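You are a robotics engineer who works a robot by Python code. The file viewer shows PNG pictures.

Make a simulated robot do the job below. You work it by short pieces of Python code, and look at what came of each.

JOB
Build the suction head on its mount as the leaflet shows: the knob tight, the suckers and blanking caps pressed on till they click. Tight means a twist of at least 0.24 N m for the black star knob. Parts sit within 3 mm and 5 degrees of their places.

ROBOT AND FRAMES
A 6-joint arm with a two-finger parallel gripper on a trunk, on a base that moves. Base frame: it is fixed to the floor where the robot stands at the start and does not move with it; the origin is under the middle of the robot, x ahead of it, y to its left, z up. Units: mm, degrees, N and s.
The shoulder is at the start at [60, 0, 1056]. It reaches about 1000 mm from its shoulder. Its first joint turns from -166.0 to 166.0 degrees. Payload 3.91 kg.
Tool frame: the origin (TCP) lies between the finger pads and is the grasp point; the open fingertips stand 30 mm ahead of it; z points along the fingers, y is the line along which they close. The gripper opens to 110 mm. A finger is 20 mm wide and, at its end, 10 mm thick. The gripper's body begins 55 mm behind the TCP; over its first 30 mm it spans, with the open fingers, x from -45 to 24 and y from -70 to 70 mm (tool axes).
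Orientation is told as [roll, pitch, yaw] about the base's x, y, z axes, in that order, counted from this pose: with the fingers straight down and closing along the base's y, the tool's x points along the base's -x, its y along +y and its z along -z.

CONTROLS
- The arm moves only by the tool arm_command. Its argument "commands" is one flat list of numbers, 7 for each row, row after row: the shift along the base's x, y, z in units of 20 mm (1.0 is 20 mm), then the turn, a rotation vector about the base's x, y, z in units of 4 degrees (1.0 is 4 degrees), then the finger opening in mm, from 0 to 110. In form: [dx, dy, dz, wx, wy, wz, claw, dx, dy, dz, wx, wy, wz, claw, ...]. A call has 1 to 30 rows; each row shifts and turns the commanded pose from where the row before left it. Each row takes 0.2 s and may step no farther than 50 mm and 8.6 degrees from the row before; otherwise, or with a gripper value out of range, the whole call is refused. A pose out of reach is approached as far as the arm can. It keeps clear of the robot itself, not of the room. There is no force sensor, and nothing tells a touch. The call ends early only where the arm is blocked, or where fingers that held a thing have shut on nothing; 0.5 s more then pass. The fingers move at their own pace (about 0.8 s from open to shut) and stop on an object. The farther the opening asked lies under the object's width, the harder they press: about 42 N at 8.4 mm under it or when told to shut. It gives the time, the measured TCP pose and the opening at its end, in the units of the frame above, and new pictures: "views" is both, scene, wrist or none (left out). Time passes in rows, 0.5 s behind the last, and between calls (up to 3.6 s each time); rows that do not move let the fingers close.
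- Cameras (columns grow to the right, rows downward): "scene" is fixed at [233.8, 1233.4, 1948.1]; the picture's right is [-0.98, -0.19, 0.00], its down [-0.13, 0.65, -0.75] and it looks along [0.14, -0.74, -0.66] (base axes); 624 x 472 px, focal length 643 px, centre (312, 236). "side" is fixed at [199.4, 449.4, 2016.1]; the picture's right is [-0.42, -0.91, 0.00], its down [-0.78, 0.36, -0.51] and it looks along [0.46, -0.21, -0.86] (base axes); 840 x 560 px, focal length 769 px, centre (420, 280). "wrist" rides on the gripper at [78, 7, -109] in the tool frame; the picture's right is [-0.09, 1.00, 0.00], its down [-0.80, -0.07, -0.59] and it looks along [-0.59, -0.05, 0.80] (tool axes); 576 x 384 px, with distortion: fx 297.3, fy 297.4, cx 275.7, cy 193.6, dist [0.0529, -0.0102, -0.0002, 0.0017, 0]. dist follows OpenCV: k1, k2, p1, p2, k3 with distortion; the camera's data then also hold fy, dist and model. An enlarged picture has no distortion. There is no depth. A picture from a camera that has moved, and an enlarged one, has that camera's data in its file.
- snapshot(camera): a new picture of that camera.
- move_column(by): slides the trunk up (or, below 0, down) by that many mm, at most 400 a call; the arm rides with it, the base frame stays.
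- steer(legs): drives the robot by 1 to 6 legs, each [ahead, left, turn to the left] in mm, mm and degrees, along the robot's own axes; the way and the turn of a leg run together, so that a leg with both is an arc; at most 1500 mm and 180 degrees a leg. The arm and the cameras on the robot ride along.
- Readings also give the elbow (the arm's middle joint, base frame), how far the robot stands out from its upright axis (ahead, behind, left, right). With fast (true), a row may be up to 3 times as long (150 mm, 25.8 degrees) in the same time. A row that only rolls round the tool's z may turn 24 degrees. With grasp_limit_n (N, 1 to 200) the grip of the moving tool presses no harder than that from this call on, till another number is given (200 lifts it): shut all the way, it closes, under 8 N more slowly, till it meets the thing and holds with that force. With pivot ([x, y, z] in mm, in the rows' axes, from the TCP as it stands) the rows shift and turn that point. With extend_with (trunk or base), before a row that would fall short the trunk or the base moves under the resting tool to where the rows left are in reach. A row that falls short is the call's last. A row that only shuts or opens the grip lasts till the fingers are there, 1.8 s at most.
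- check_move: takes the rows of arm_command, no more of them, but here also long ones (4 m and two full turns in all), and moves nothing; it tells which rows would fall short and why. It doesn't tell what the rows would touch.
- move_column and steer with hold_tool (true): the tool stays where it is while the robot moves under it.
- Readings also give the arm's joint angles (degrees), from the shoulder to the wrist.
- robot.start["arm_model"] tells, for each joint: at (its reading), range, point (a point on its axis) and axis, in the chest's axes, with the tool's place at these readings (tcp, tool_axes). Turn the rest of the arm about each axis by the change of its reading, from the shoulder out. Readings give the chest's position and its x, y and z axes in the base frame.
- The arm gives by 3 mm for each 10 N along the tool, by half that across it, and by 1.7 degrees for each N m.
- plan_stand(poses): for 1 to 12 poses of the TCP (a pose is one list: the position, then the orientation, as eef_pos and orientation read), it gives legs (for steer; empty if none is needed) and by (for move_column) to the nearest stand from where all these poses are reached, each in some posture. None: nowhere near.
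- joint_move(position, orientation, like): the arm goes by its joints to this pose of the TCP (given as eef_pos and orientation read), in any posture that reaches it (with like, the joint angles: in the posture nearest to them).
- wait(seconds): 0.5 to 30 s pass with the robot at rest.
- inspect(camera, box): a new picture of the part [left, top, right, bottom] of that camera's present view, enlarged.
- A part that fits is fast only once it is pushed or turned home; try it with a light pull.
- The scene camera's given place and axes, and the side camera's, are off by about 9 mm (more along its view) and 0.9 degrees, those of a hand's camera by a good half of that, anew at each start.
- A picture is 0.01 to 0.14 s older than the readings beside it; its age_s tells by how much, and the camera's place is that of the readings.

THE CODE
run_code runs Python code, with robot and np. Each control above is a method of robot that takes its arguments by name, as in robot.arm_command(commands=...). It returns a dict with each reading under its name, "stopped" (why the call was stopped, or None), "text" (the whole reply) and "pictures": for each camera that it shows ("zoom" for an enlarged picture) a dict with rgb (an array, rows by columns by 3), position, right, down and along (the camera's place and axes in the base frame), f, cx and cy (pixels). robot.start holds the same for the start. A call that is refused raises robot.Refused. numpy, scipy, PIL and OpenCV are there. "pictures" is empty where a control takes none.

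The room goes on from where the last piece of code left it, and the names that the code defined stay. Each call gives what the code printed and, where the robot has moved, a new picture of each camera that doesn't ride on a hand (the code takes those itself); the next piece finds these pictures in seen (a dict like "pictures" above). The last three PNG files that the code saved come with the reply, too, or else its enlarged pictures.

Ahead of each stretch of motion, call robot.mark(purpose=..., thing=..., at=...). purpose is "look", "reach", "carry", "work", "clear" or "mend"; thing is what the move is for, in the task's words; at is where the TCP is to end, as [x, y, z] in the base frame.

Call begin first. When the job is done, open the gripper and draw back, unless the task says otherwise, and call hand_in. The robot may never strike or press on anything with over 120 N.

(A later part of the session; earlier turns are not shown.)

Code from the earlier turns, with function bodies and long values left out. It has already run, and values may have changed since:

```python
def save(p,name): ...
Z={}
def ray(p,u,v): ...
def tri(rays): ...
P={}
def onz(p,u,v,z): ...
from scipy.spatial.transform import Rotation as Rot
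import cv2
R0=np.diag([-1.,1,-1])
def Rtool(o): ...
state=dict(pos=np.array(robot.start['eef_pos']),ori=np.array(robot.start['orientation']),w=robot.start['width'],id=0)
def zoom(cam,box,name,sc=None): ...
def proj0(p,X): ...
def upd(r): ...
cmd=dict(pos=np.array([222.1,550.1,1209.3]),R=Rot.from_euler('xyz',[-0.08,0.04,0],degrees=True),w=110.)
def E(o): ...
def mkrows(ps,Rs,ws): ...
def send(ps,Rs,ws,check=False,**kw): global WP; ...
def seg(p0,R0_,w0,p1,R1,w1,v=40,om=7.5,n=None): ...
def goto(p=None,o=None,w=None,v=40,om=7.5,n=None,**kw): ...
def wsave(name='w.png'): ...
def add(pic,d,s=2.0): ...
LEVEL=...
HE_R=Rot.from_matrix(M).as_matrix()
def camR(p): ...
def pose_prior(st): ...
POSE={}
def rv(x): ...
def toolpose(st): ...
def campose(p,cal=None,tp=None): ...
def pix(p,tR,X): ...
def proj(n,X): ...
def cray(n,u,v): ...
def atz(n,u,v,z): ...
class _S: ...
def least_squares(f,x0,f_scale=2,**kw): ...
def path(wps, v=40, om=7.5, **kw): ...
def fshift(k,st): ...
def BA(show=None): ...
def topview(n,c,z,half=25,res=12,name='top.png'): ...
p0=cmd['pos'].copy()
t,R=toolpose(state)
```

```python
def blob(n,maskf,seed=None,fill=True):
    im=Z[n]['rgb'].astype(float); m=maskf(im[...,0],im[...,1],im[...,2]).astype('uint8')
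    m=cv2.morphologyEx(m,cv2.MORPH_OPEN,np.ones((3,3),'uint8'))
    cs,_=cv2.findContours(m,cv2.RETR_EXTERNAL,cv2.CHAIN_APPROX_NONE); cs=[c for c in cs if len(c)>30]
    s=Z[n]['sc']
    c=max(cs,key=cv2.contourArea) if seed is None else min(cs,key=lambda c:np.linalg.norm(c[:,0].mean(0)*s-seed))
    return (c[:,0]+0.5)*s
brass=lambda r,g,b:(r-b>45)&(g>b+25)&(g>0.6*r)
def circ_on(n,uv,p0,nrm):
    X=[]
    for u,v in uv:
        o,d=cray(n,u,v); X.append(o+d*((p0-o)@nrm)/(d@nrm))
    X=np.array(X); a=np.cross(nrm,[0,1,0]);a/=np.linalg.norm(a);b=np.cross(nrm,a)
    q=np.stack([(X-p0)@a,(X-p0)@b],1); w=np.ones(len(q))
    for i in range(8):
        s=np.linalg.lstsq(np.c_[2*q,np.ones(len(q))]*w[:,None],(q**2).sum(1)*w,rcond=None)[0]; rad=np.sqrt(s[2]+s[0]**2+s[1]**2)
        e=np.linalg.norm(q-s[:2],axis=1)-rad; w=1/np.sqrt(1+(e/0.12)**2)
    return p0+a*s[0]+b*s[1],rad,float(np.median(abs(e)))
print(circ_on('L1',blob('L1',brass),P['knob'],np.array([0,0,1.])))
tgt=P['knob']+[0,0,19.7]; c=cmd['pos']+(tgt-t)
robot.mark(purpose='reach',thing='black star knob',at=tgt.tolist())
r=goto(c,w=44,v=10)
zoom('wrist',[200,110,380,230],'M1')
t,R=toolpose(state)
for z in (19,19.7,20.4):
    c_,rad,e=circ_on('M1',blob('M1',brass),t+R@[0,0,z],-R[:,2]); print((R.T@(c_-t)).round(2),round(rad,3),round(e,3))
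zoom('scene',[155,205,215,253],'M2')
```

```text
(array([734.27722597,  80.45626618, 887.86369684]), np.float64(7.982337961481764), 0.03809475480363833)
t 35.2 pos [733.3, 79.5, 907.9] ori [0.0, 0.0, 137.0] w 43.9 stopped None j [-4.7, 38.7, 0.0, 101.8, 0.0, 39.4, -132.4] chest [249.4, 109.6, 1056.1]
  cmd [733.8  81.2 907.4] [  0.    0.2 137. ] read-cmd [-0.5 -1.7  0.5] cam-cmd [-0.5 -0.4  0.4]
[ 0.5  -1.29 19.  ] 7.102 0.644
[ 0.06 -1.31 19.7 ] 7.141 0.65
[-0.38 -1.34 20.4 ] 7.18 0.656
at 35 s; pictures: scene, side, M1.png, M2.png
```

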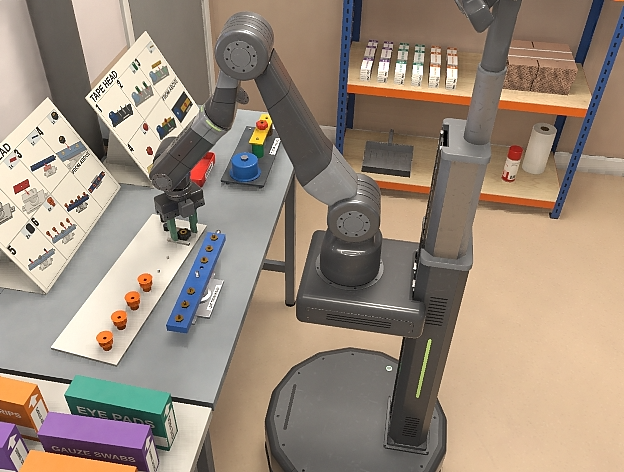

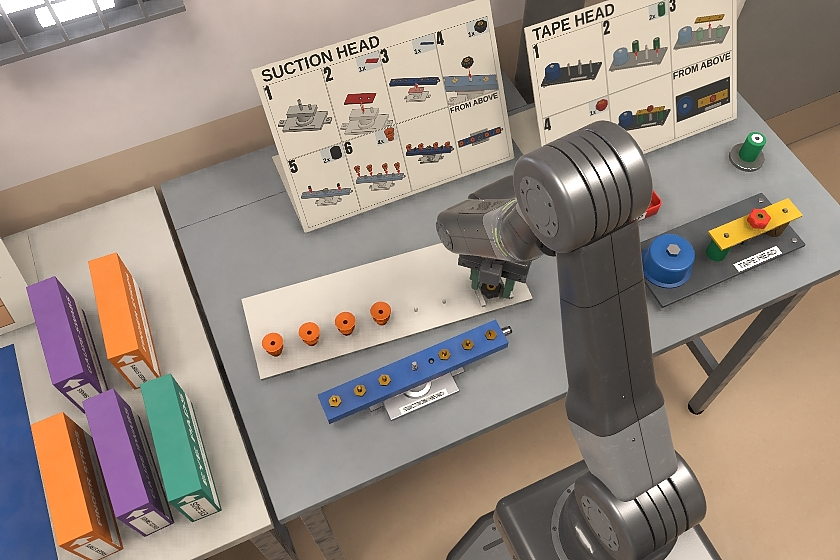

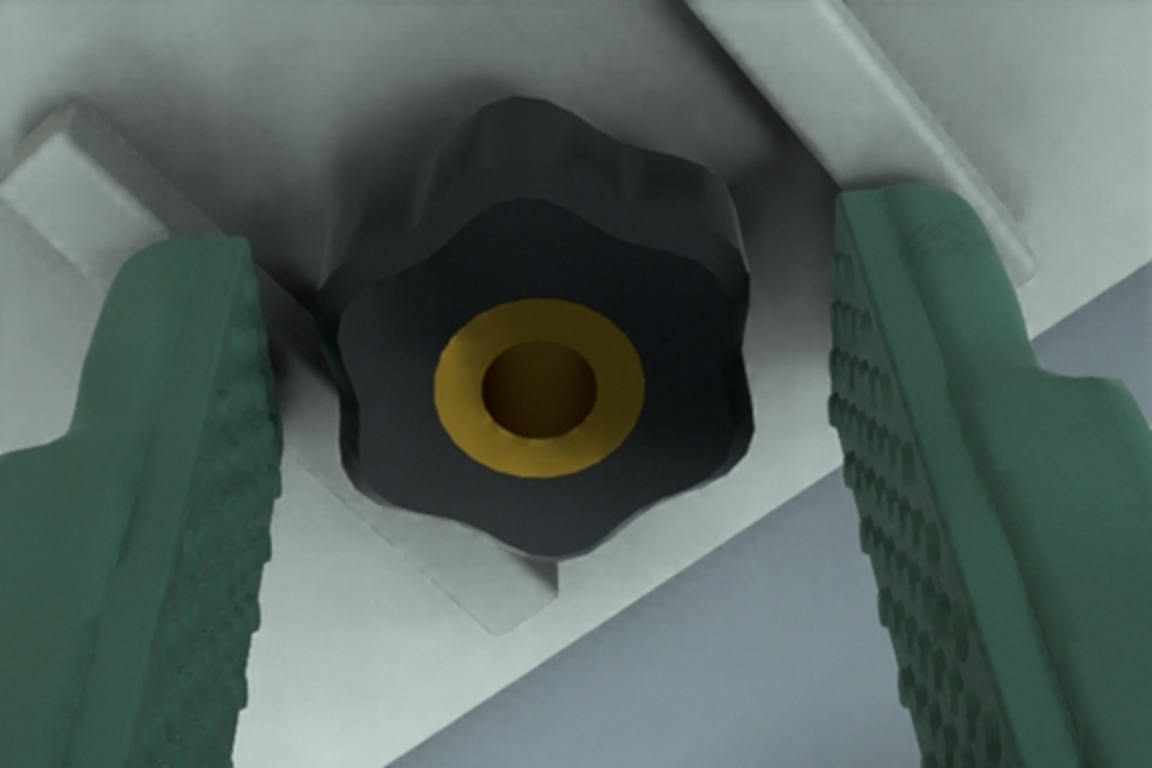

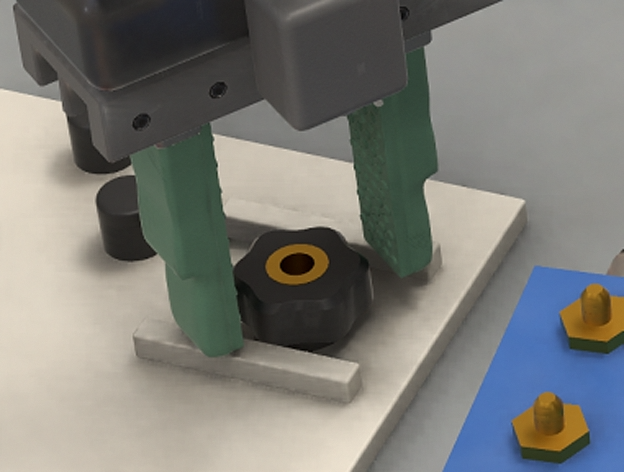

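```python
brass=lambda r,g,b:(r-b>16)&(g>b+8)
def intool(n,maskf,z,seed=None):
    t,R=toolpose(Z[n]['state']); c_,rad,e=circ_on(n,blob(n,maskf,seed),t+R@[0,0,z],-R[:,2]); return (R.T@(c_-t)).round(2),round(rad,3),round(e,3)
for z in (19,19.7,20.4): print(intool('M1',brass,z))
k=intool('M1',brass,19.9)[0]
if abs(k[0])<0.8:
    r=goto(w=0,n=1,grasp_limit_n=25)
    zoom('wrist',[200,110,380,230],'M3'); print(intool('M3',brass,19.9))
```

```text
(array([ 0.89, -0.64, 19.  ]), np.float64(7.929), 0.041)
(array([ 0.45, -0.65, 19.7 ]), np.float64(7.975), 0.041)
(array([ 1.00e-02, -6.70e-01,  2.04e+01]), np.float64(8.02), 0.042)
t 36.8 pos [733.4, 80.3, 908.5] ori [0.0, 0.0, 137.0] w 34.4 stopped None j [-4.8, 38.7, 0.0, 101.8, 0.0, 39.5, -132.2] chest [249.5, 109.6, 1056.2]
  cmd [733.8  81.2 907.4] [  0.    0.2 137. ] read-cmd [-0.4 -0.9  1.1] cam-cmd [-0.5 -1.5  0.5]
(array([ 0.43,  0.18, 19.9 ]), np.float64(7.966), 0.039)
at 37 s; pictures: scene, side, M3.png
```

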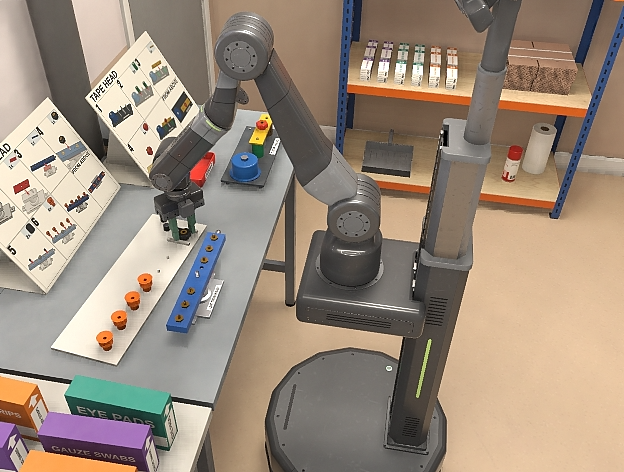

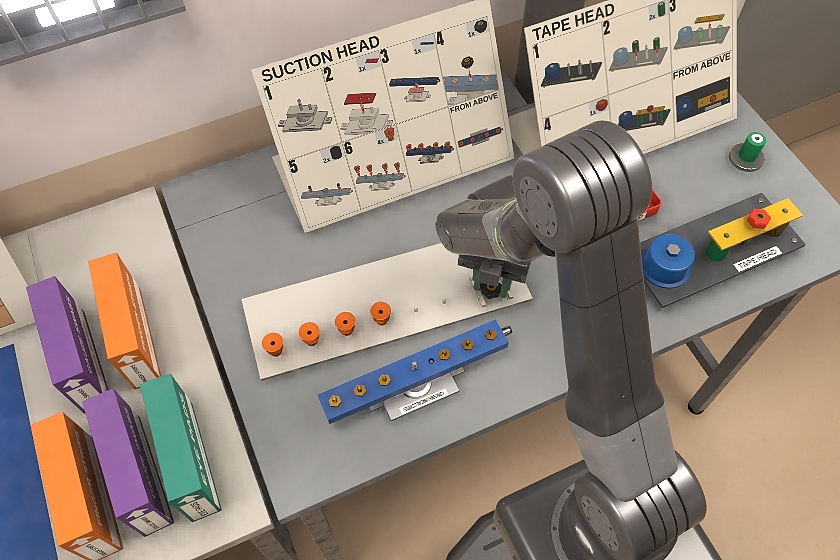

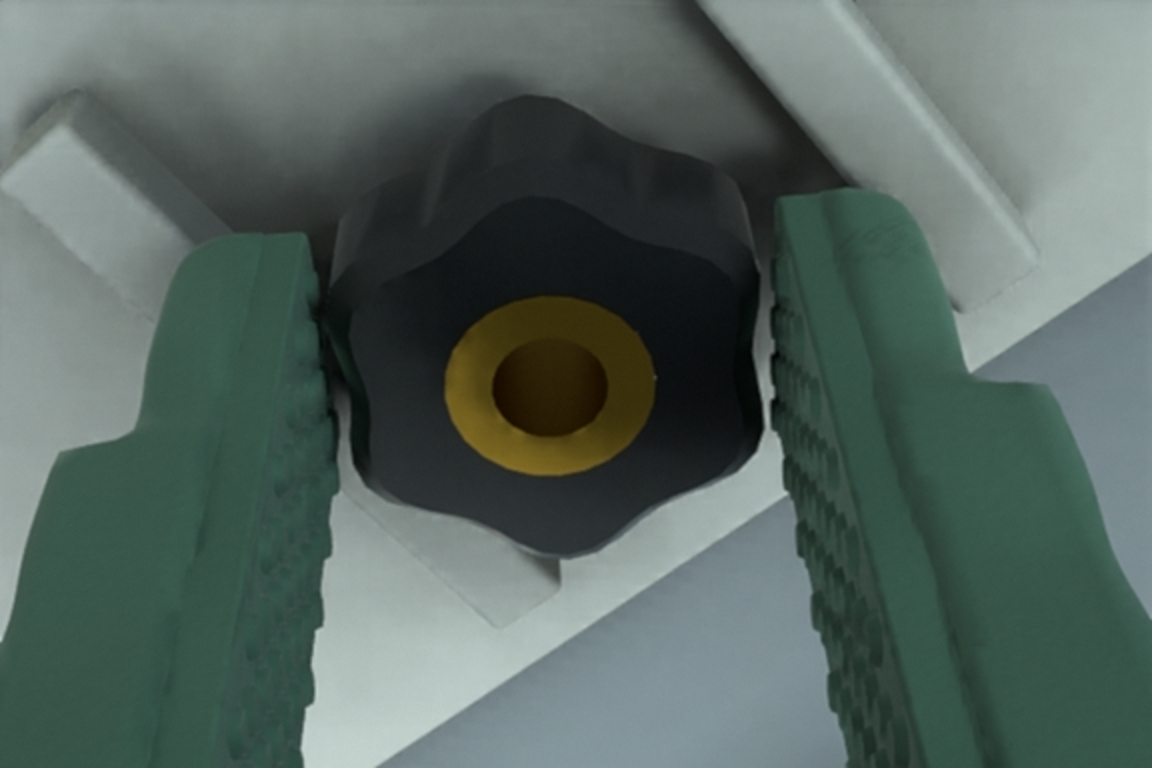

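```python
robot.mark(purpose='carry',thing='black star knob',at=[635.4,265.3,991])
p0=cmd['pos'].copy()
wp=[(p0+[0,0,35],[0,0.2,137],0,20),([705,135,1000],[0,0.1,160],0),([645,247,1004],[0,0,192],0),([635.2,266.0,990.5],[-0.15,-0.05,197],0,12)]
print(path(wp,check=True))
r=path(wp,v=35)
zoom('wrist',[110,60,470,250],'N1')
zoom('scene',[165,235,235,300],'N2')
zoom('side',[370,330,470,395],'N3')
```

```text
every row is in reach
t 40.4 pos [634.4, 265.7, 991.0] ori [-0.1, -0.3, -163.1] w 34.4 stopped None j [-35.7, 22.6, 0.0, 108.7, 0.3, 48.9, -161.5] chest [248.6, 109.5, 1056.0]
  cmd [635.2 266.  990.5] [-1.50e-01 -5.00e-02 -1.63e+02] read-cmd [-0.8 -0.3  0.5] cam-cmd [-0.9 -0.5  1.9]
at 40 s; pictures: scene, side, N1.png, N2.png, N3.png
```

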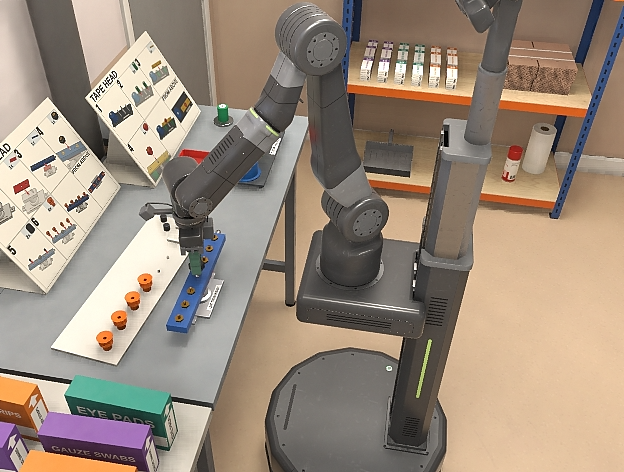

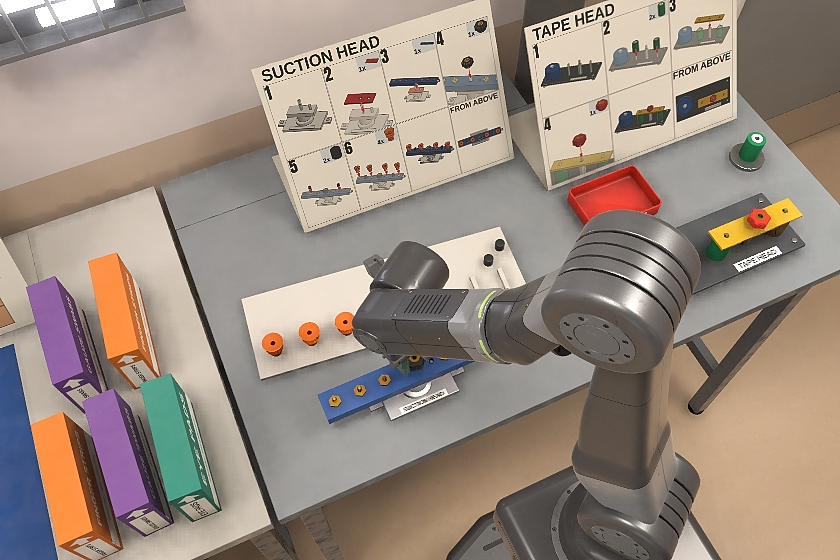

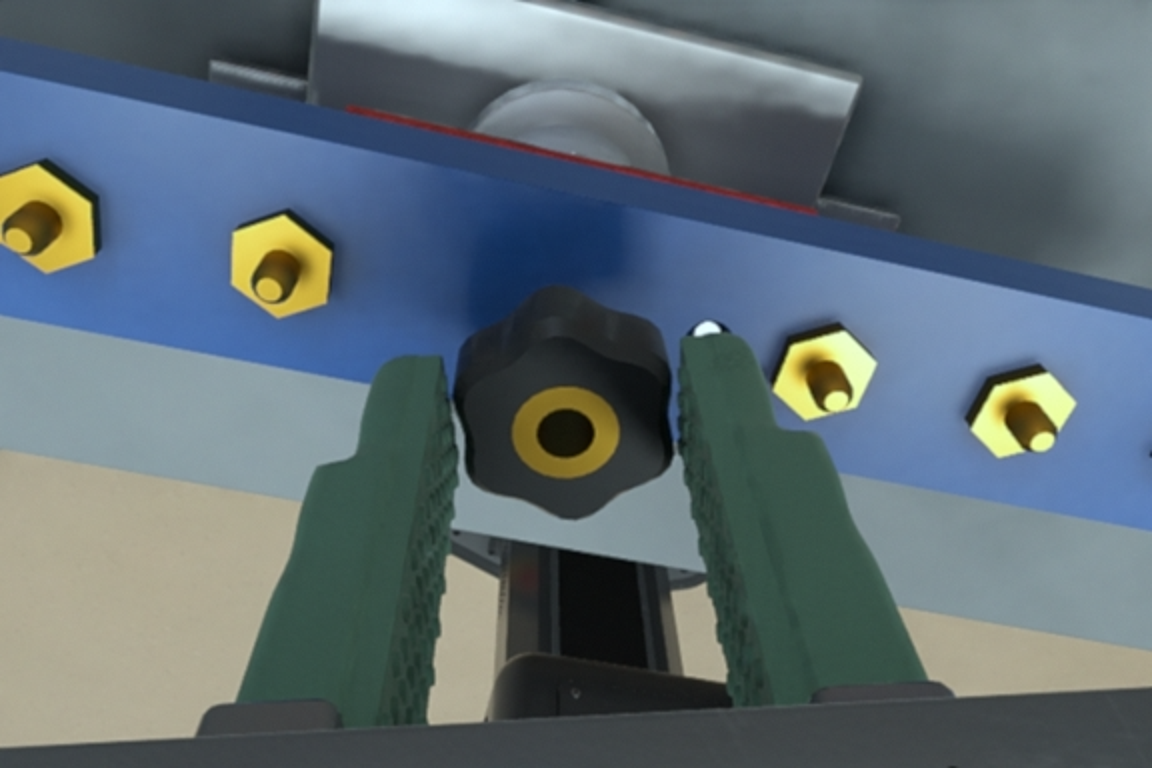

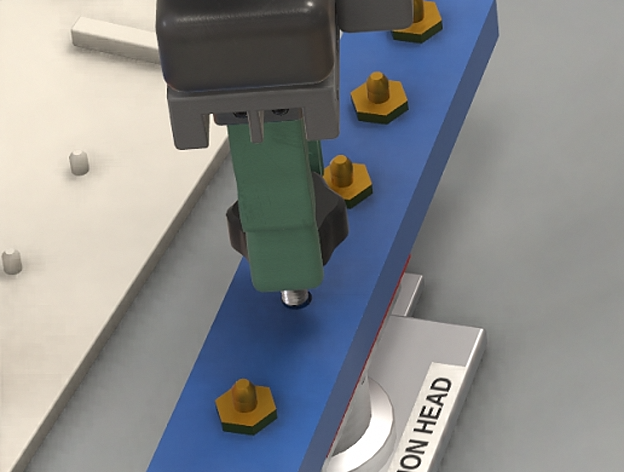

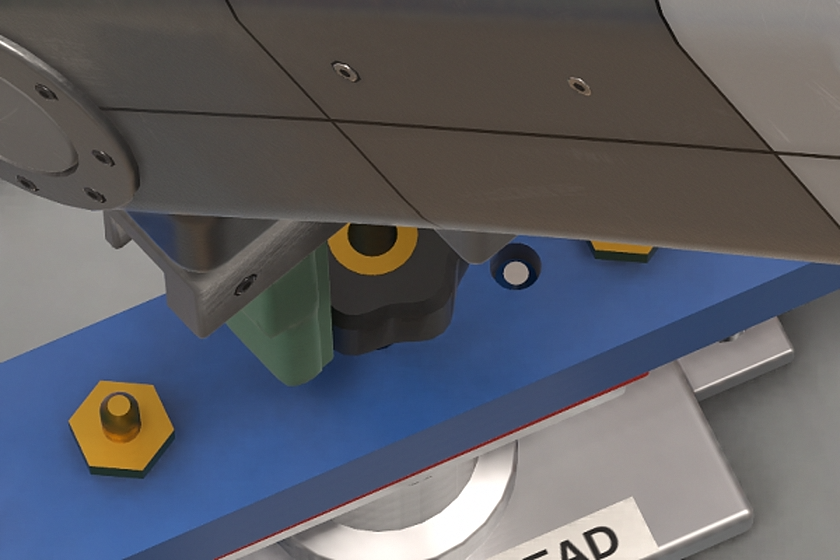

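```python
add('N1',{'q2':(17.5,240),'q3':(268.5,289.5),'q4':(835.5,402),'q5':(1041.5,442),'K:c':(565.5,433)},1.2)
add('N2',{'q3':(244,383),'q4':(340.5,160),'q5':(377,75.5)},1.2)
add('N3',{'q3':(119,404.5),'K:c':(373,235),'pin':(516,273)},1.2)
add('L2',{'q1':(112,322.5),'q2':(208,282),'q3':(302.5,242),'q4':(533,143.5),'q5':(623,105.5),'q6':(711.5,67.5),'stud':(418.5,189)},0.8)
add('M3',{'K:c':(550,387.5)},1.5); P['K:c']=np.array([0.3,0.2,20.2])
LEVEL.append(['q1','q2','q3','q4','q5','q6'])
BA(['stud','q','K:','pin'])
t,R=toolpose(state); print(t+R@(P['K:c']+[0,0,20.2])-P['stud'])
```

```text
cost 133.1 706 309
wrist [-1.27 -4.31  6.2   0.35  0.31 -0.22] [0.25 0.22 0.27 0.06 0.09 0.07]
scene [ 1.56  4.1   1.52 -0.45  1.27 -1.34] [1.54 1.48 1.64 0.06 0.06 0.06]
side [-2.7  -3.49 -7.09  0.62  0.02  0.3 ] [1.43 1.61 1.82 0.08 0.09 0.06]
pose 0 [ 0.8   0.15 -0.43 -0.    0.   -0.  ] est-cmd 
pose 1 [-0.52  0.13 -0.12 -0.   -0.    0.  ] est-cmd 
pose 2 [ 0.22  0.01  0.01  0.01 -0.02 -0.01] est-cmd [ 0.5 -0.9 -0.7]
pose 3 [ 1.56  0.02 -0.35 -0.01  0.02 -0.05] est-cmd [-0.1 -0.3 -0.7]
pose 4 [-0.44 -0.28  0.68  0.01 -0.    0.02] est-cmd [-0.2 -0.7 -0. ]
pose 6 [ 0.96 -0.3   0.29 -0.01  0.05  0.  ] est-cmd [-0.7 -0.7 -0.5]
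pose 7 [-0.76  0.33  0.21  0.   -0.03  0.02] est-cmd [-0.  -1.2 -0.6]
pose 8 [-0.36 -0.09  0.2   0.01 -0.01 -0.  ] est-cmd [-0.1 -0.7  0.9]
pose 10 [-0.5  -0.56 -0.74 -0.01  0.01 -0.  ] est-cmd [-0.2 -1.5 -0. ]
pose 13 [-0.81 -0.09  0.45  0.01  0.01  0.01] est-cmd [ 0.1 -0.5  0.4]
pose 12 [ 0.25  0.25 -0.08  0.   -0.   -0.  ] est-cmd [ 0.2 -0.2  0.7]
pose 15 [-0.41  0.33 -0.23  0.   -0.   -0.01] est-cmd [ 0.1 -0.1  0.9]
pose 17 [ 0.66  0.08  0.12  0.   -0.   -0.  ] est-cmd [ 0.4 -0.9  0.2]
pose 20 [ 0.16  0.1  -0.27  0.   -0.    0.01] est-cmd [-0.6 -0.3  0.9]
pose 19 [ 0.  0.  0.  0. -0.  0.] est-cmd [-0.4 -1.3  0.7]
stud [635.4 265.3 945.4] [0.2 0.2 0.4]
studb [635.4 265.4 909. ] [0.2 0.2 0.4]
pin [635.3 237.4 926.4] [0.2 0.2 0.4]
q2 [634.8 355.6 943.5] [0.3 0.3 0.5]
q3 [634.8 315.6 943.6] [0.3 0.3 0.5]
q4 [634.8 215.7 943.6] [0.3 0.3 0.5]
q5 [634.9 175.7 943.5] [0.3 0.4 0.5]
K:c [ 0.1  0.2 20.8] [0.3 0.2 0.4]
OUT ('g_NL', 'c1', 190, 409, 1.2) [-3.3 -0.7]
[-0.90179107  0.22290644  5.06158447]
at 40 s; pictures: none, as the robot has not moved
```

```python
# hexagon geometry from two earlier close views
for n,k,cs in [('B4','n6',[(238,277),(375,353),(358,492),(212,555),(77,483),(87,345)]),('G1','n4',[(427,187),(566,174),(639,298),(579,427),(449,439),(373,322)]),('G4','n3',[(225,99),(316,93),(361,151),(322,209),(237,214),(188,161)])]:
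    best=min(((np.linalg.norm(np.mean([atz(n,u,v,P[k][2]-h) for u,v in cs],0)[:2]-P[k][:2]),h) for h in np.arange(6,13,0.1)))
    X=np.array([atz(n,u,v,P[k][2]-best[1]) for u,v in cs]); d=X-X.mean(0)
    print(n,np.round(best,2),np.linalg.norm(d,axis=1).round(2),(np.degrees(np.arctan2(d[:,1],d[:,0]))%60).round(1))
for k,u,v in [('q1',112,322.5),('q6',711.5,67.5)]: P[k]=atz('L2',u,v,943.55); print(k,P[k])
```

```text
B4 [0.02 9.  ] [9.56 9.6  9.51 9.56 9.58 9.53] [53.3 53.7 53.6 53.6 53.5 53.9]
G1 [0.01 8.9 ] [9.52 9.53 9.5  9.55 9.61 9.48] [53.5 53.2 53.7 53.5 53.3 53.1]
G4 [0.06 8.9 ] [9.67 9.67 9.4  9.61 9.51 9.52] [53.7 53.4 52.6 53.7 53.9 53.5]
q1 [634.69258261 395.50961168 943.55      ]
q6 [634.99318419 135.73910777 943.55      ]
at 40 s; pictures: none, as the robot has not moved
```

```python
from scipy.ndimage import map_coordinates, gaussian_filter
BAR=dict(c=np.array([634.83,265.63,934.55]),yaw=0.06)
NOFF={1:130,2:90,3:50,4:-50,5:-90,6:-130}; FREE=[1,2,3,4,5,6]
def nip(i): return BAR['c']+rv([0,0,BAR['yaw']])@[0,NOFF[i],0]
def hexfit(n,tp=None,draw=None,which=None):
    p=Z[n]; s=p['sc']; im=p['rgb'].astype(float)
    f=(im[...,0]-im[...,2]); f=np.clip(f,0,None); f=gaussian_filter(f,0.5)
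    t,R=toolpose(p['state']) if tp is None else tp; t=t.copy()
    X=[];Nn=[];ID=[]
    for i in (FREE if which is None else which):
        for e in range(6):
            a0=np.radians(BAR['yaw']+60*e);a1=a0+np.pi/3
            A=9.55*np.array([np.cos(a0),np.sin(a0),0]);B=9.55*np.array([np.cos(a1),np.sin(a1),0])
            for l in np.linspace(.15,.85,8): X.append(nip(i)+A+(B-A)*l);Nn.append((A+B)/np.linalg.norm(A+B));ID.append(i)
    X=np.array(X);Nn=np.array(Nn);ID=np.array(ID)
    def pr(t,R,X): return pix(p,campose(p,None,(t,R)),X)/s-0.5
    for rng in (2.5,1.5,0.8,0.6):
        ds=np.arange(-rng-0.6,rng+0.61,0.05)
        uv=pr(t,R,X[:,None]+Nn[:,None]*ds[None,:,None])
        ins=(uv[...,0].min(1)>1)&(uv[...,0].max(1)<im.shape[1]-2)&(uv[...,1].min(1)>1)&(uv[...,1].max(1)<im.shape[0]-2)
        v=map_coordinates(f,[uv[...,1],uv[...,0]],order=1); vr=map_coordinates(gaussian_filter(im[...,0],0.5),[uv[...,1],uv[...,0]],order=1)
        g=(vr[:,8:-16]-vr[:,16:-8])*((v[:,:-24]>15)&(v[:,24:]<0.45*v[:,:-24])); j=g.argmax(1); ok=ins&(g.max(1)>8)
        gg=np.clip(g-0.5*g.max(1,keepdims=True),0,None)*(abs(np.arange(g.shape[1])[None]-j[:,None])<10); off=(gg*ds[12:-12]).sum(1)/(gg.sum(1)+1e-9)
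        if ok.sum()<12: print('hexfit: too few edges'); return t,R
        Xo=X[ok]; tg=pr(t,R,Xo+Nn[ok]*off[ok,None]); tan=pr(t,R,Xo+np.cross(Nn[ok],[0,0,1]))-pr(t,R,Xo); nn=np.stack([tan[:,1],-tan[:,0]],1);nn/=np.linalg.norm(nn,axis=1)[:,None]
        def res(x): return np.r_[((pr(t+x[:3],rv([0,0,x[3]])@R,Xo+Nn[ok]*x[4])-tg)*nn).sum(1)/0.3,x[3]/0.3,x[4]/0.01]
        so=least_squares(res,np.zeros(5),f_scale=1); t=t+so.x[:3];R=rv([0,0,so.x[3]])@R
    e=Rot.from_matrix(R@R0).as_euler('xyz',degrees=True)
    print('hexfit',n,'tcp',t.round(2),'ori',e.round(2),'-cmd',(t-p['state']['cmdpos']).round(2),'n',{int(i):int((ID[ok]==i).sum()) for i in set(ID[ok])},'med',np.median(abs(so.fun)*.3).round(2))
    return t,R
print(toolpose(state)[0]); hexfit('N1'); hexfit('N1',pose_prior(state)[:2]);
```

```text
[634.57679016 265.68349671 991.40793224]
hexfit N1 tcp [634.69 265.79 991.57] ori [-1.1000e-01 -2.5000e-01 -1.6307e+02] -cmd [-0.51 -0.21  1.07] n {2: 36, 3: 48, 4: 47, 5: 45} med 0.09
hexfit N1 tcp [634.7  265.8  991.57] ori [-1.1000e-01 -2.6000e-01 -1.6307e+02] -cmd [-0.5  -0.2   1.07] n {2: 36, 3: 48, 4: 47, 5: 45} med 0.08
at 40 s; pictures: none, as the robot has not moved
```

```python
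np.set_printoptions(suppress=True)
def look(name,box=(110,0,470,250),sc=1):
    zoom('wrist',box,name,sc); t,R=hexfit(name); POSE[state['id']]=(t,R); return t,R
def knobinfo(name):
    t,R=look(name); k=intool(name,brass,20.5,seed=proj(name,t+R@P['K:c']))
    print('  knob in tool',k,'bottom-stud',(t+R@[k[0][0],k[0][1],40.8]-P['stud']).round(2)); return t,R
p0=cmd['pos']+[0.8,-0.3,0]
robot.mark(purpose='carry',thing='black star knob',at=[635.4,265.3,983])
r=path([(p0+[0,0,-2],[-0.05,-0.15,197],0,2.5),(p0+[0,0,-8.5],[-0.05,-0.15,197],0,2.5)])
t,R=knobinfo('O1')
```

```text
t 41.7 pos [636.0, 263.9, 982.5] ori [-0.1, -0.3, -163.2] w 34.4 stopped None j [-35.6, 23.8, 0.0, 109.1, 0.3, 47.4, -161.5] chest [248.6, 109.5, 1056.0]
  cmd [636.  265.7 982. ] [  -0.05   -0.15 -163.  ] read-cmd [ 0.  -1.8  0.5] cam-cmd [-1.5 -0.   0.9]
hexfit O1 tcp [635.6  265.61 983.19] ori [  -0.07   -0.26 -163.06] -cmd [-0.4  -0.09  1.19] n {2: 36, 3: 48, 4: 44, 5: 45} med 0.1
  knob in tool (array([ 0.1 ,  0.26, 20.5 ]), np.float64(8.181), 0.077) bottom-stud [ 0.18  0.06 -2.98]
at 42 s; pictures: scene, side, O1.png
```

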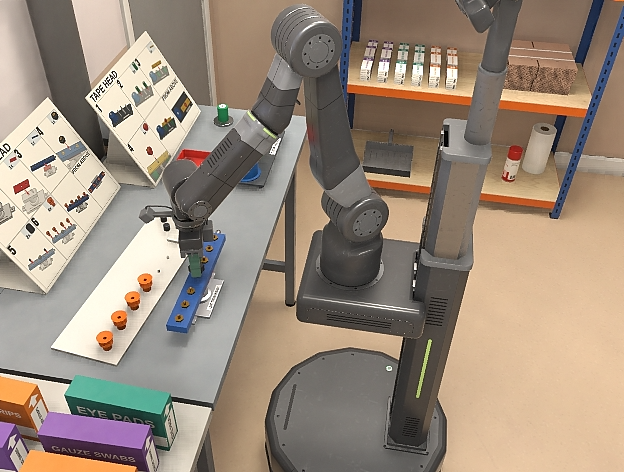

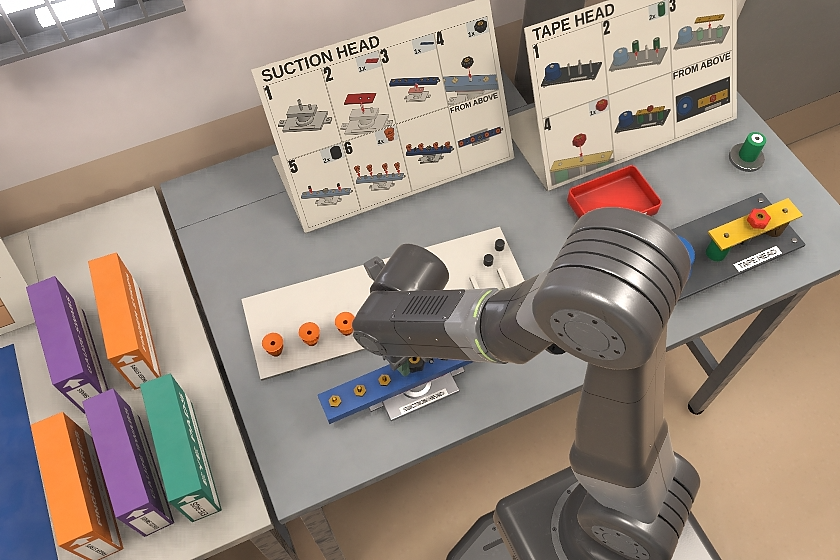

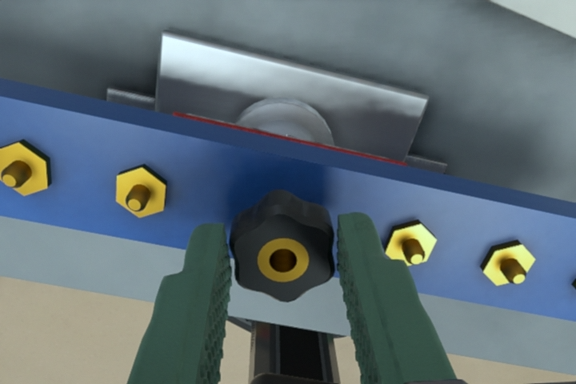

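```python
r=goto(cmd['pos']+[-0.1,0,-5],n=2)
t,R=knobinfo('O2')
if (t-cmd['pos'])[2]<1.8:
    r=goto(cmd['pos']+[0,0,-4],n=2)
    t,R=knobinfo('O3')
```

```text
t 42.3 pos [636.4, 264.3, 978.2] ori [-0.2, -0.3, -163.1] w 34.4 stopped None j [-35.5, 24.3, 0.0, 109.4, 0.4, 46.5, -161.7] chest [248.6, 109.6, 1056.0]
  cmd [635.9 265.7 977. ] [  -0.05   -0.15 -163.  ] read-cmd [ 0.5 -1.4  1.2] cam-cmd [-0.6 -0.6  1.5]
hexfit O2 tcp [635.62 264.86 978.31] ori [  -0.2    -0.27 -163.08] -cmd [-0.28 -0.84  1.31] n {2: 29, 3: 48, 4: 39, 5: 47} med 0.09
  knob in tool (array([ 0.1 ,  0.26, 20.5 ]), np.float64(8.204), 0.078) bottom-stud [ 0.17 -0.6  -7.86]
t 42.9 pos [634.9, 264.5, 975.8] ori [-0.1, -0.4, -163.0] w 34.4 stopped None j [-35.5, 24.7, 0.0, 109.4, 0.4, 46.2, -161.7] chest [247.3, 110.0, 1056.0]
  cmd [635.9 265.7 973. ] [  -0.05   -0.15 -163.  ] read-cmd [-1.  -1.2  2.8] cam-cmd [-1.7 -1.4  3.4]
hexfit O3 tcp [635.31 265.54 976.26] ori [  -0.12   -0.33 -163.07] -cmd [-0.59 -0.16  3.26] n {2: 28, 3: 48, 4: 39, 5: 45} med 0.09
  knob in tool (array([ 0.14,  0.25, 20.5 ]), np.float64(8.163), 0.079) bottom-stud [-0.13  0.03 -9.91]
at 43 s; pictures: scene, side, O2.png, O3.png
```

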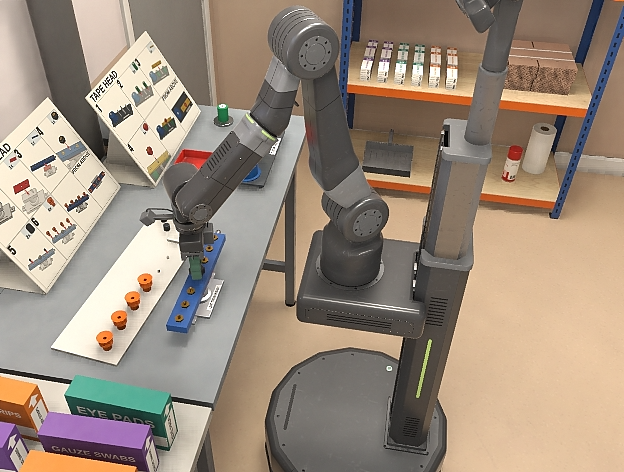

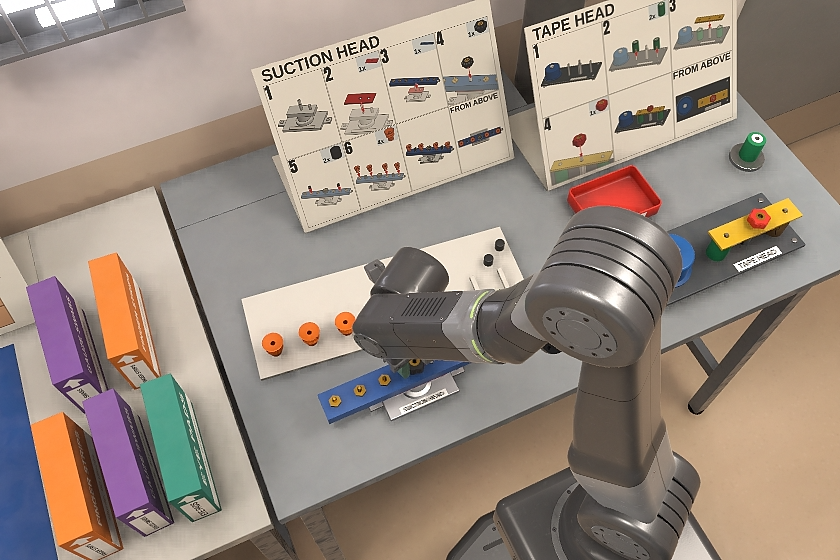

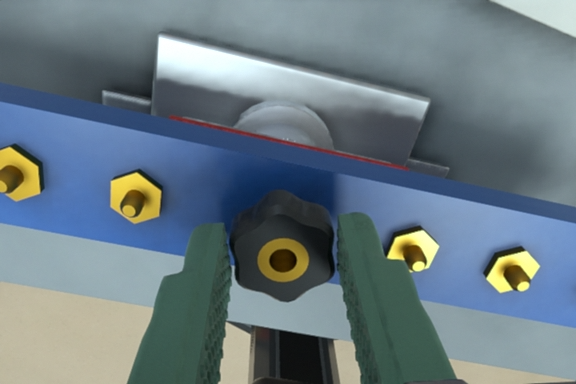

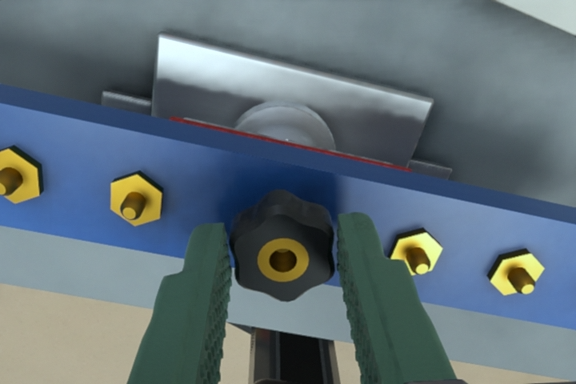

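```python
def turn(deg,dz=0,rate=18,w=0,dxy=(0,0),**kw):
    sg=np.sign(deg); a=abs(deg)
    if a<=8.4: st=[a]
    elif a<=16.8: st=[a/2]*2
    else:
        m=int(np.ceil((a-16)/rate)); st=[8]+[(a-16)/m]*m+[8]
        if st[1]<8: st=[a/len(st)]*len(st)
    ps=[];Rs=[];p=cmd['pos'].copy();R=cmd['R']; ns=sum(s<=8.5 for s in st)
    for s in st:
        if s<=8.5: p=p+np.array([dxy[0],dxy[1],dz])/ns
        R=R*Rot.from_rotvec([0,0,-np.radians(s*sg)]); ps.append(p);Rs.append(R)
    return send(ps,Rs,[w]*len(ps),**kw)
def lag(): 
    a=(state['ori'][2]-cmd['R'].as_euler('xyz',degrees=True)[2]+180)%360-180
    b=(Rot.from_matrix(camR(state['wcam'])@HE_R.T@R0).as_euler('xyz',degrees=True)[2]-cmd['R'].as_euler('xyz',degrees=True)[2]+180)%360-180
    print('  yaw lag',round(a,2),round(b,2)); return (a+b)/2
print(turn(325,check=True))
robot.mark(purpose='work',thing='black star knob',at=[635.4,265.3,971])
r=turn(120,-0.8); lag()
t,R=knobinfo('O4')
```

```text
every row is in reach
t 44.9 pos [634.9, 264.6, 975.3] ori [0.0, -0.3, 77.5] w 34.4 stopped None j [-35.6, 24.5, 0.0, 109.7, 0.3, 45.5, -42.2] chest [247.4, 109.9, 1055.9]
  cmd [635.9 265.7 972.2] [ 0.15  0.03 77.  ] read-cmd [-1.  -1.1  3.1] cam-cmd [ 0.3 -0.6  3.3]
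  yaw lag 0.5 0.56
hexfit O4 tcp [635.57 265.29 975.72] ori [-0.01 -0.27 77.63] -cmd [-0.33 -0.41  3.52] n {3: 43, 4: 48} med 0.07
  knob in tool (array([ 0.14,  0.22, 20.5 ]), np.float64(8.048), 0.074) bottom-stud [ -0.02   0.06 -10.45]
at 45 s; pictures: scene, side, O4.png
```

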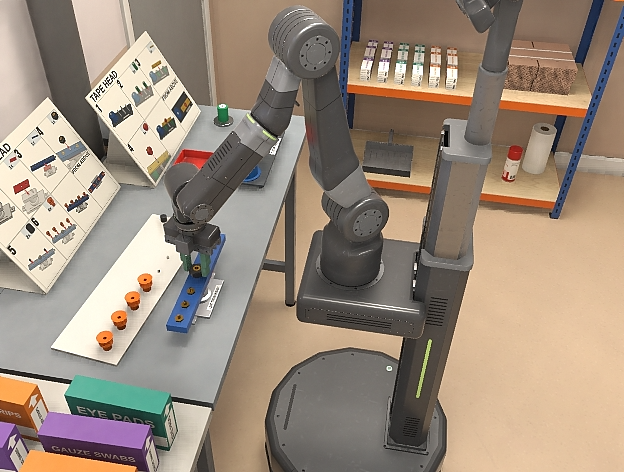

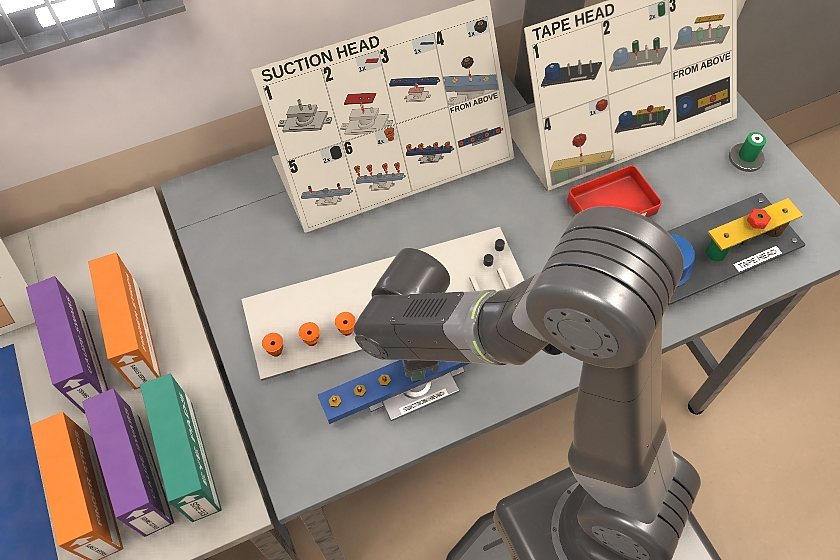

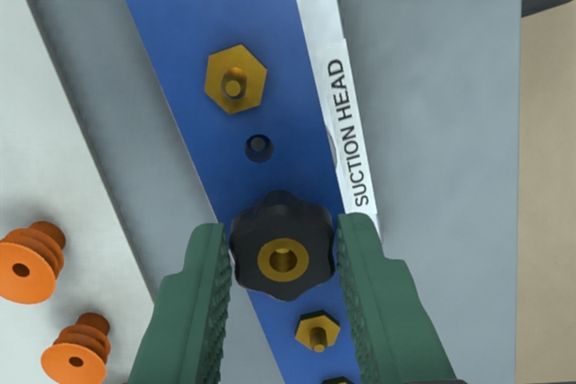

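```python
r=turn(208,-0.6,rate=22); lag()
t,R=knobinfo('O5')
zoom('scene',[175,245,225,285],'O6')
```

```text
t 47.4 pos [635.1, 265.5, 975.0] ori [-0.1, -0.1, -130.8] w 34.4 stopped None j [-35.7, 24.7, 0.0, 109.7, 0.0, 45.7, 166.6] chest [247.3, 110.0, 1055.9]
  cmd [635.9 265.7 971.6] [  -0.12   -0.1  -131.  ] read-cmd [-0.8 -0.2  3.4] cam-cmd [-1.9 -2.4  4. ]
  yaw lag 0.2 0.13
hexfit O5 tcp [635.05 265.44 975.02] ori [  -0.02   -0.07 -130.73] -cmd [-0.85 -0.26  3.42] n {2: 30, 3: 48, 5: 5} med 0.07
  knob in tool (array([ 0.15,  0.12, 20.5 ]), np.float64(8.264), 0.062) bottom-stud [ -0.2    0.12 -11.15]
at 47 s; pictures: scene, side, O5.png, O6.png
```

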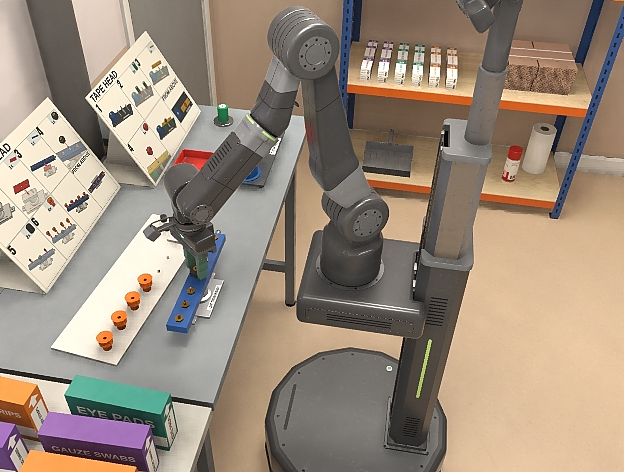

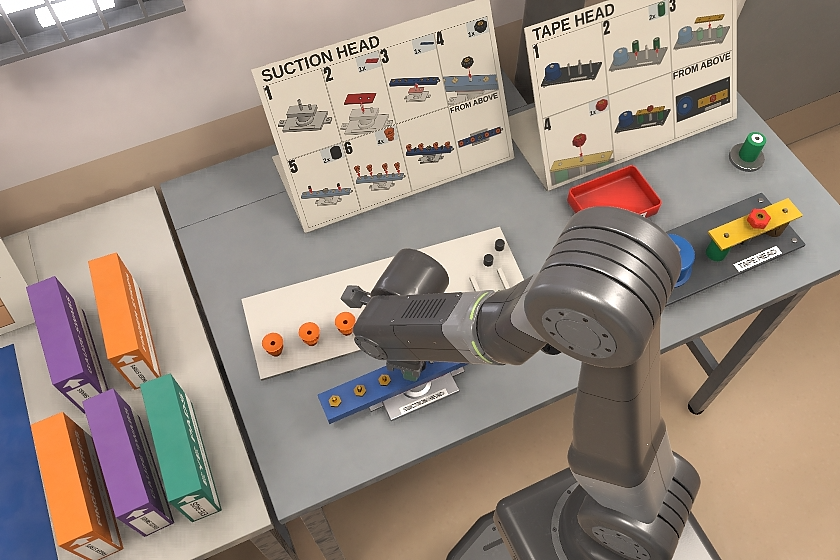

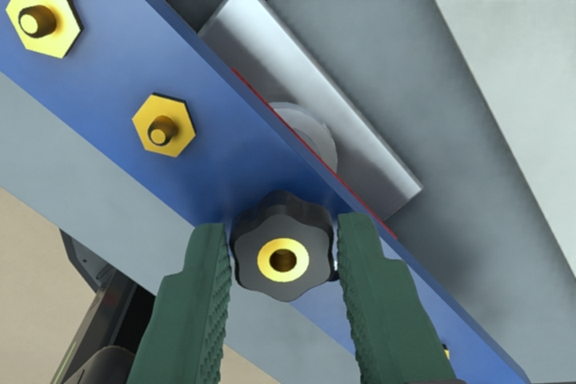

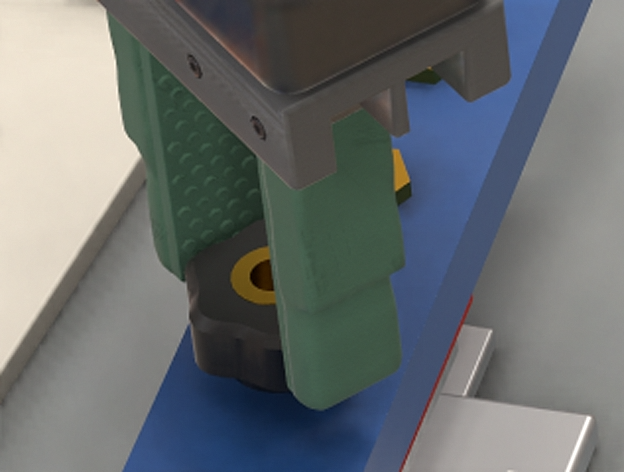

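```python
def rewind(deg=300,lim=12):
    ps=[cmd['pos']];Rs=[cmd['R']];ws=[44];R=cmd['R']
    m=int(np.ceil((deg-24)/23.5)); st=[12]+[(deg-24)/m]*m+[12]
    for s in st: R=R*Rot.from_rotvec([0,0,np.radians(s)]); ps.append(cmd['pos']);Rs.append(R);ws.append(44)
    ps+=[cmd['pos']]*2;Rs+=[R]*2;ws+=[44,0]
    return send(ps,Rs,ws,grasp_limit_n=lim)
robot.mark(purpose='work',thing='black star knob',at=[635.4,265.3,971])
r=rewind(); lag()
t,R=knobinfo('P1')
r=turn(300,-1.05,rate=23); lag()
t,R=knobinfo('P2')
```

```text
t 52.3 pos [635.5, 264.9, 972.6] ori [0.1, 0.0, 169.2] w 35.2 stopped None j [-35.7, 25.1, 0.0, 109.8, 0.0, 45.2, -133.6] chest [249.0, 109.3, 1055.4]
  cmd [635.9 265.7 971.6] [  0.03  -0.16 169.  ] read-cmd [-0.4 -0.8  1. ] cam-cmd [0.9 0.8 0.6]
  yaw lag 0.2 0.36
hexfit P1 tcp [635.7  265.55 972.14] ori [  0.15  -0.01 169.27] -cmd [-0.2  -0.15  0.54] n {2: 44, 3: 44, 4: 48, 5: 27} med 0.08
  knob in tool (array([-2.34,  0.19, 20.5 ]), np.float64(8.07), 0.094) bottom-stud [ -2.05   0.37 -14.03]
t 55.7 pos [634.5, 265.1, 972.6] ori [-0.1, -0.3, -130.9] w 35.2 stopped None j [-35.7, 25.2, 0.0, 109.8, 0.2, 45.1, 166.5] chest [249.0, 109.4, 1055.4]
  cmd [635.9 265.7 970.6] [  -0.12   -0.1  -131.  ] read-cmd [-1.4 -0.6  2. ] cam-cmd [-0.5 -0.4  0.9]
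  yaw lag 0.1 0.05
hexfit P2 tcp [635.39 265.8  971.2 ] ori [  -0.12   -0.19 -130.9 ] -cmd [-0.51  0.1   0.65] n {2: 29, 3: 48, 5: 3} med 0.08
  knob in tool (array([-2.12,  0.07, 20.5 ]), np.float64(8.439), 0.07) bottom-stud [ -1.49  -1.22 -14.96]
at 56 s; pictures: scene, side, P1.png, P2.png
```

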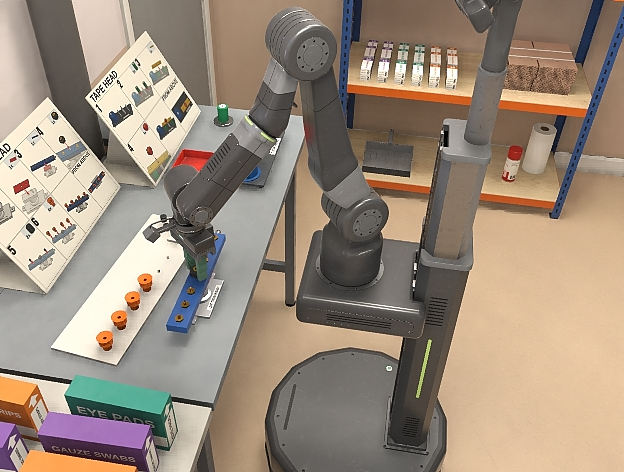

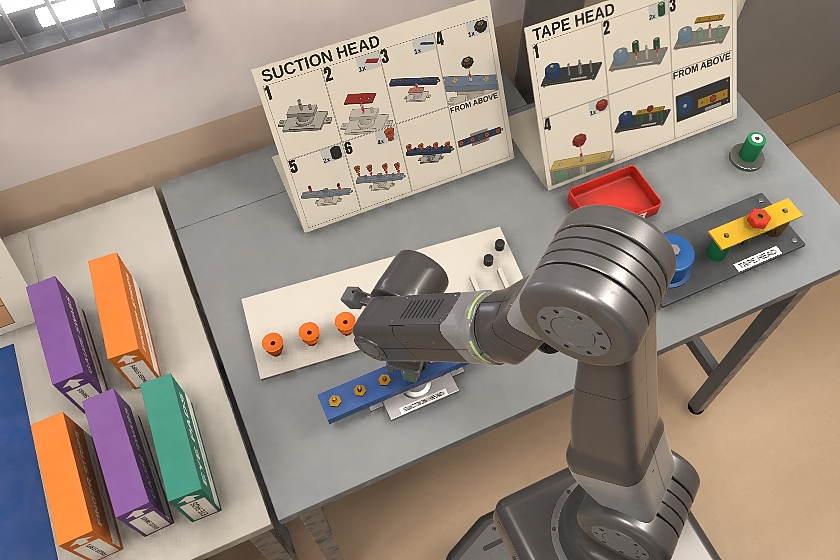

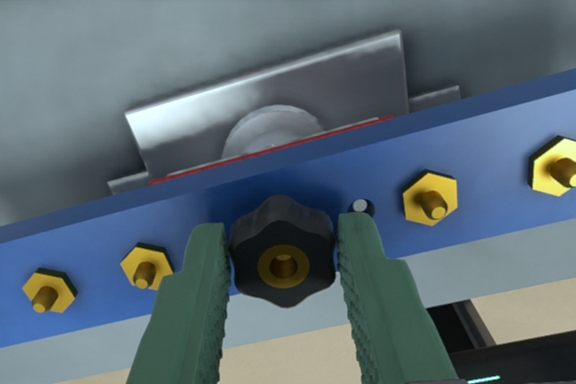

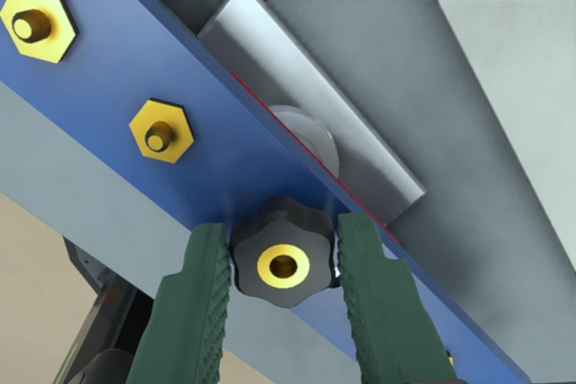

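```python
def knobz(name):
    t,R=toolpose(Z[name]['state'])
    k=intool(name,brass,17.5,seed=proj(name,t+R@[0,0,17.5]))[0]; X=t+R@k; o=campose(Z[name])[0]; d=X-o
    l=((P['stud']-o)[:2]@d[:2])/(d[:2]@d[:2]); Y=o+l*d; print('  knob top',Y.round(2),'gap',round(Y[2]-20.3-930.5,2)); return Y
for n_ in ['O3','O4','O5','P1','P2']: knobz(n_)
r=rewind()
r=turn(300,-1.05,rate=23); lag()
look('P3'); knobz('P3')
zoom('scene',[175,245,225,285],'P4')
```

```text
knob top [635.39 265.35 955.76] gap 4.96
  knob top [635.36 265.33 955.16] gap 4.36
  knob top [635.23 265.48 954.56] gap 3.76
  knob top [635.39 265.31 954.88] gap 4.08
  knob top [635.24 265.47 953.54] gap 2.74
t 60.5 pos [635.0, 264.8, 973.0] ori [0.1, -0.1, 169.2] w 35.1 stopped None j [-35.7, 25.1, 0.0, 109.8, 0.0, 45.1, -133.5] chest [249.0, 109.4, 1055.4]
  cmd [635.9 265.7 970.6] [  0.03  -0.16 169.  ] read-cmd [-0.9 -0.9  2.4] cam-cmd [-0.1  0.6  0.4]
t 63.9 pos [635.7, 266.2, 970.5] ori [-0.2, 0.1, -131.1] w 35.1 stopped None j [-35.6, 25.2, 0.0, 109.9, 0.4, 44.7, 166.3] chest [248.8, 109.6, 1055.5]
  cmd [635.9 265.7 969.5] [  -0.12   -0.1  -131.  ] read-cmd [-0.2  0.5  1. ] cam-cmd [-0.8 -0.4 -0.1]
  yaw lag -0.1 -0.01
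hexfit P3 tcp [635.53 265.9  970.54] ori [  -0.19    0.23 -131.02] -cmd [-0.37  0.2   1.04] n {2: 29, 3: 48, 5: 4} med 0.05
  knob top [635.23 265.48 952.5 ] gap 1.7
at 64 s; pictures: scene, side, P3.png, P4.png
```

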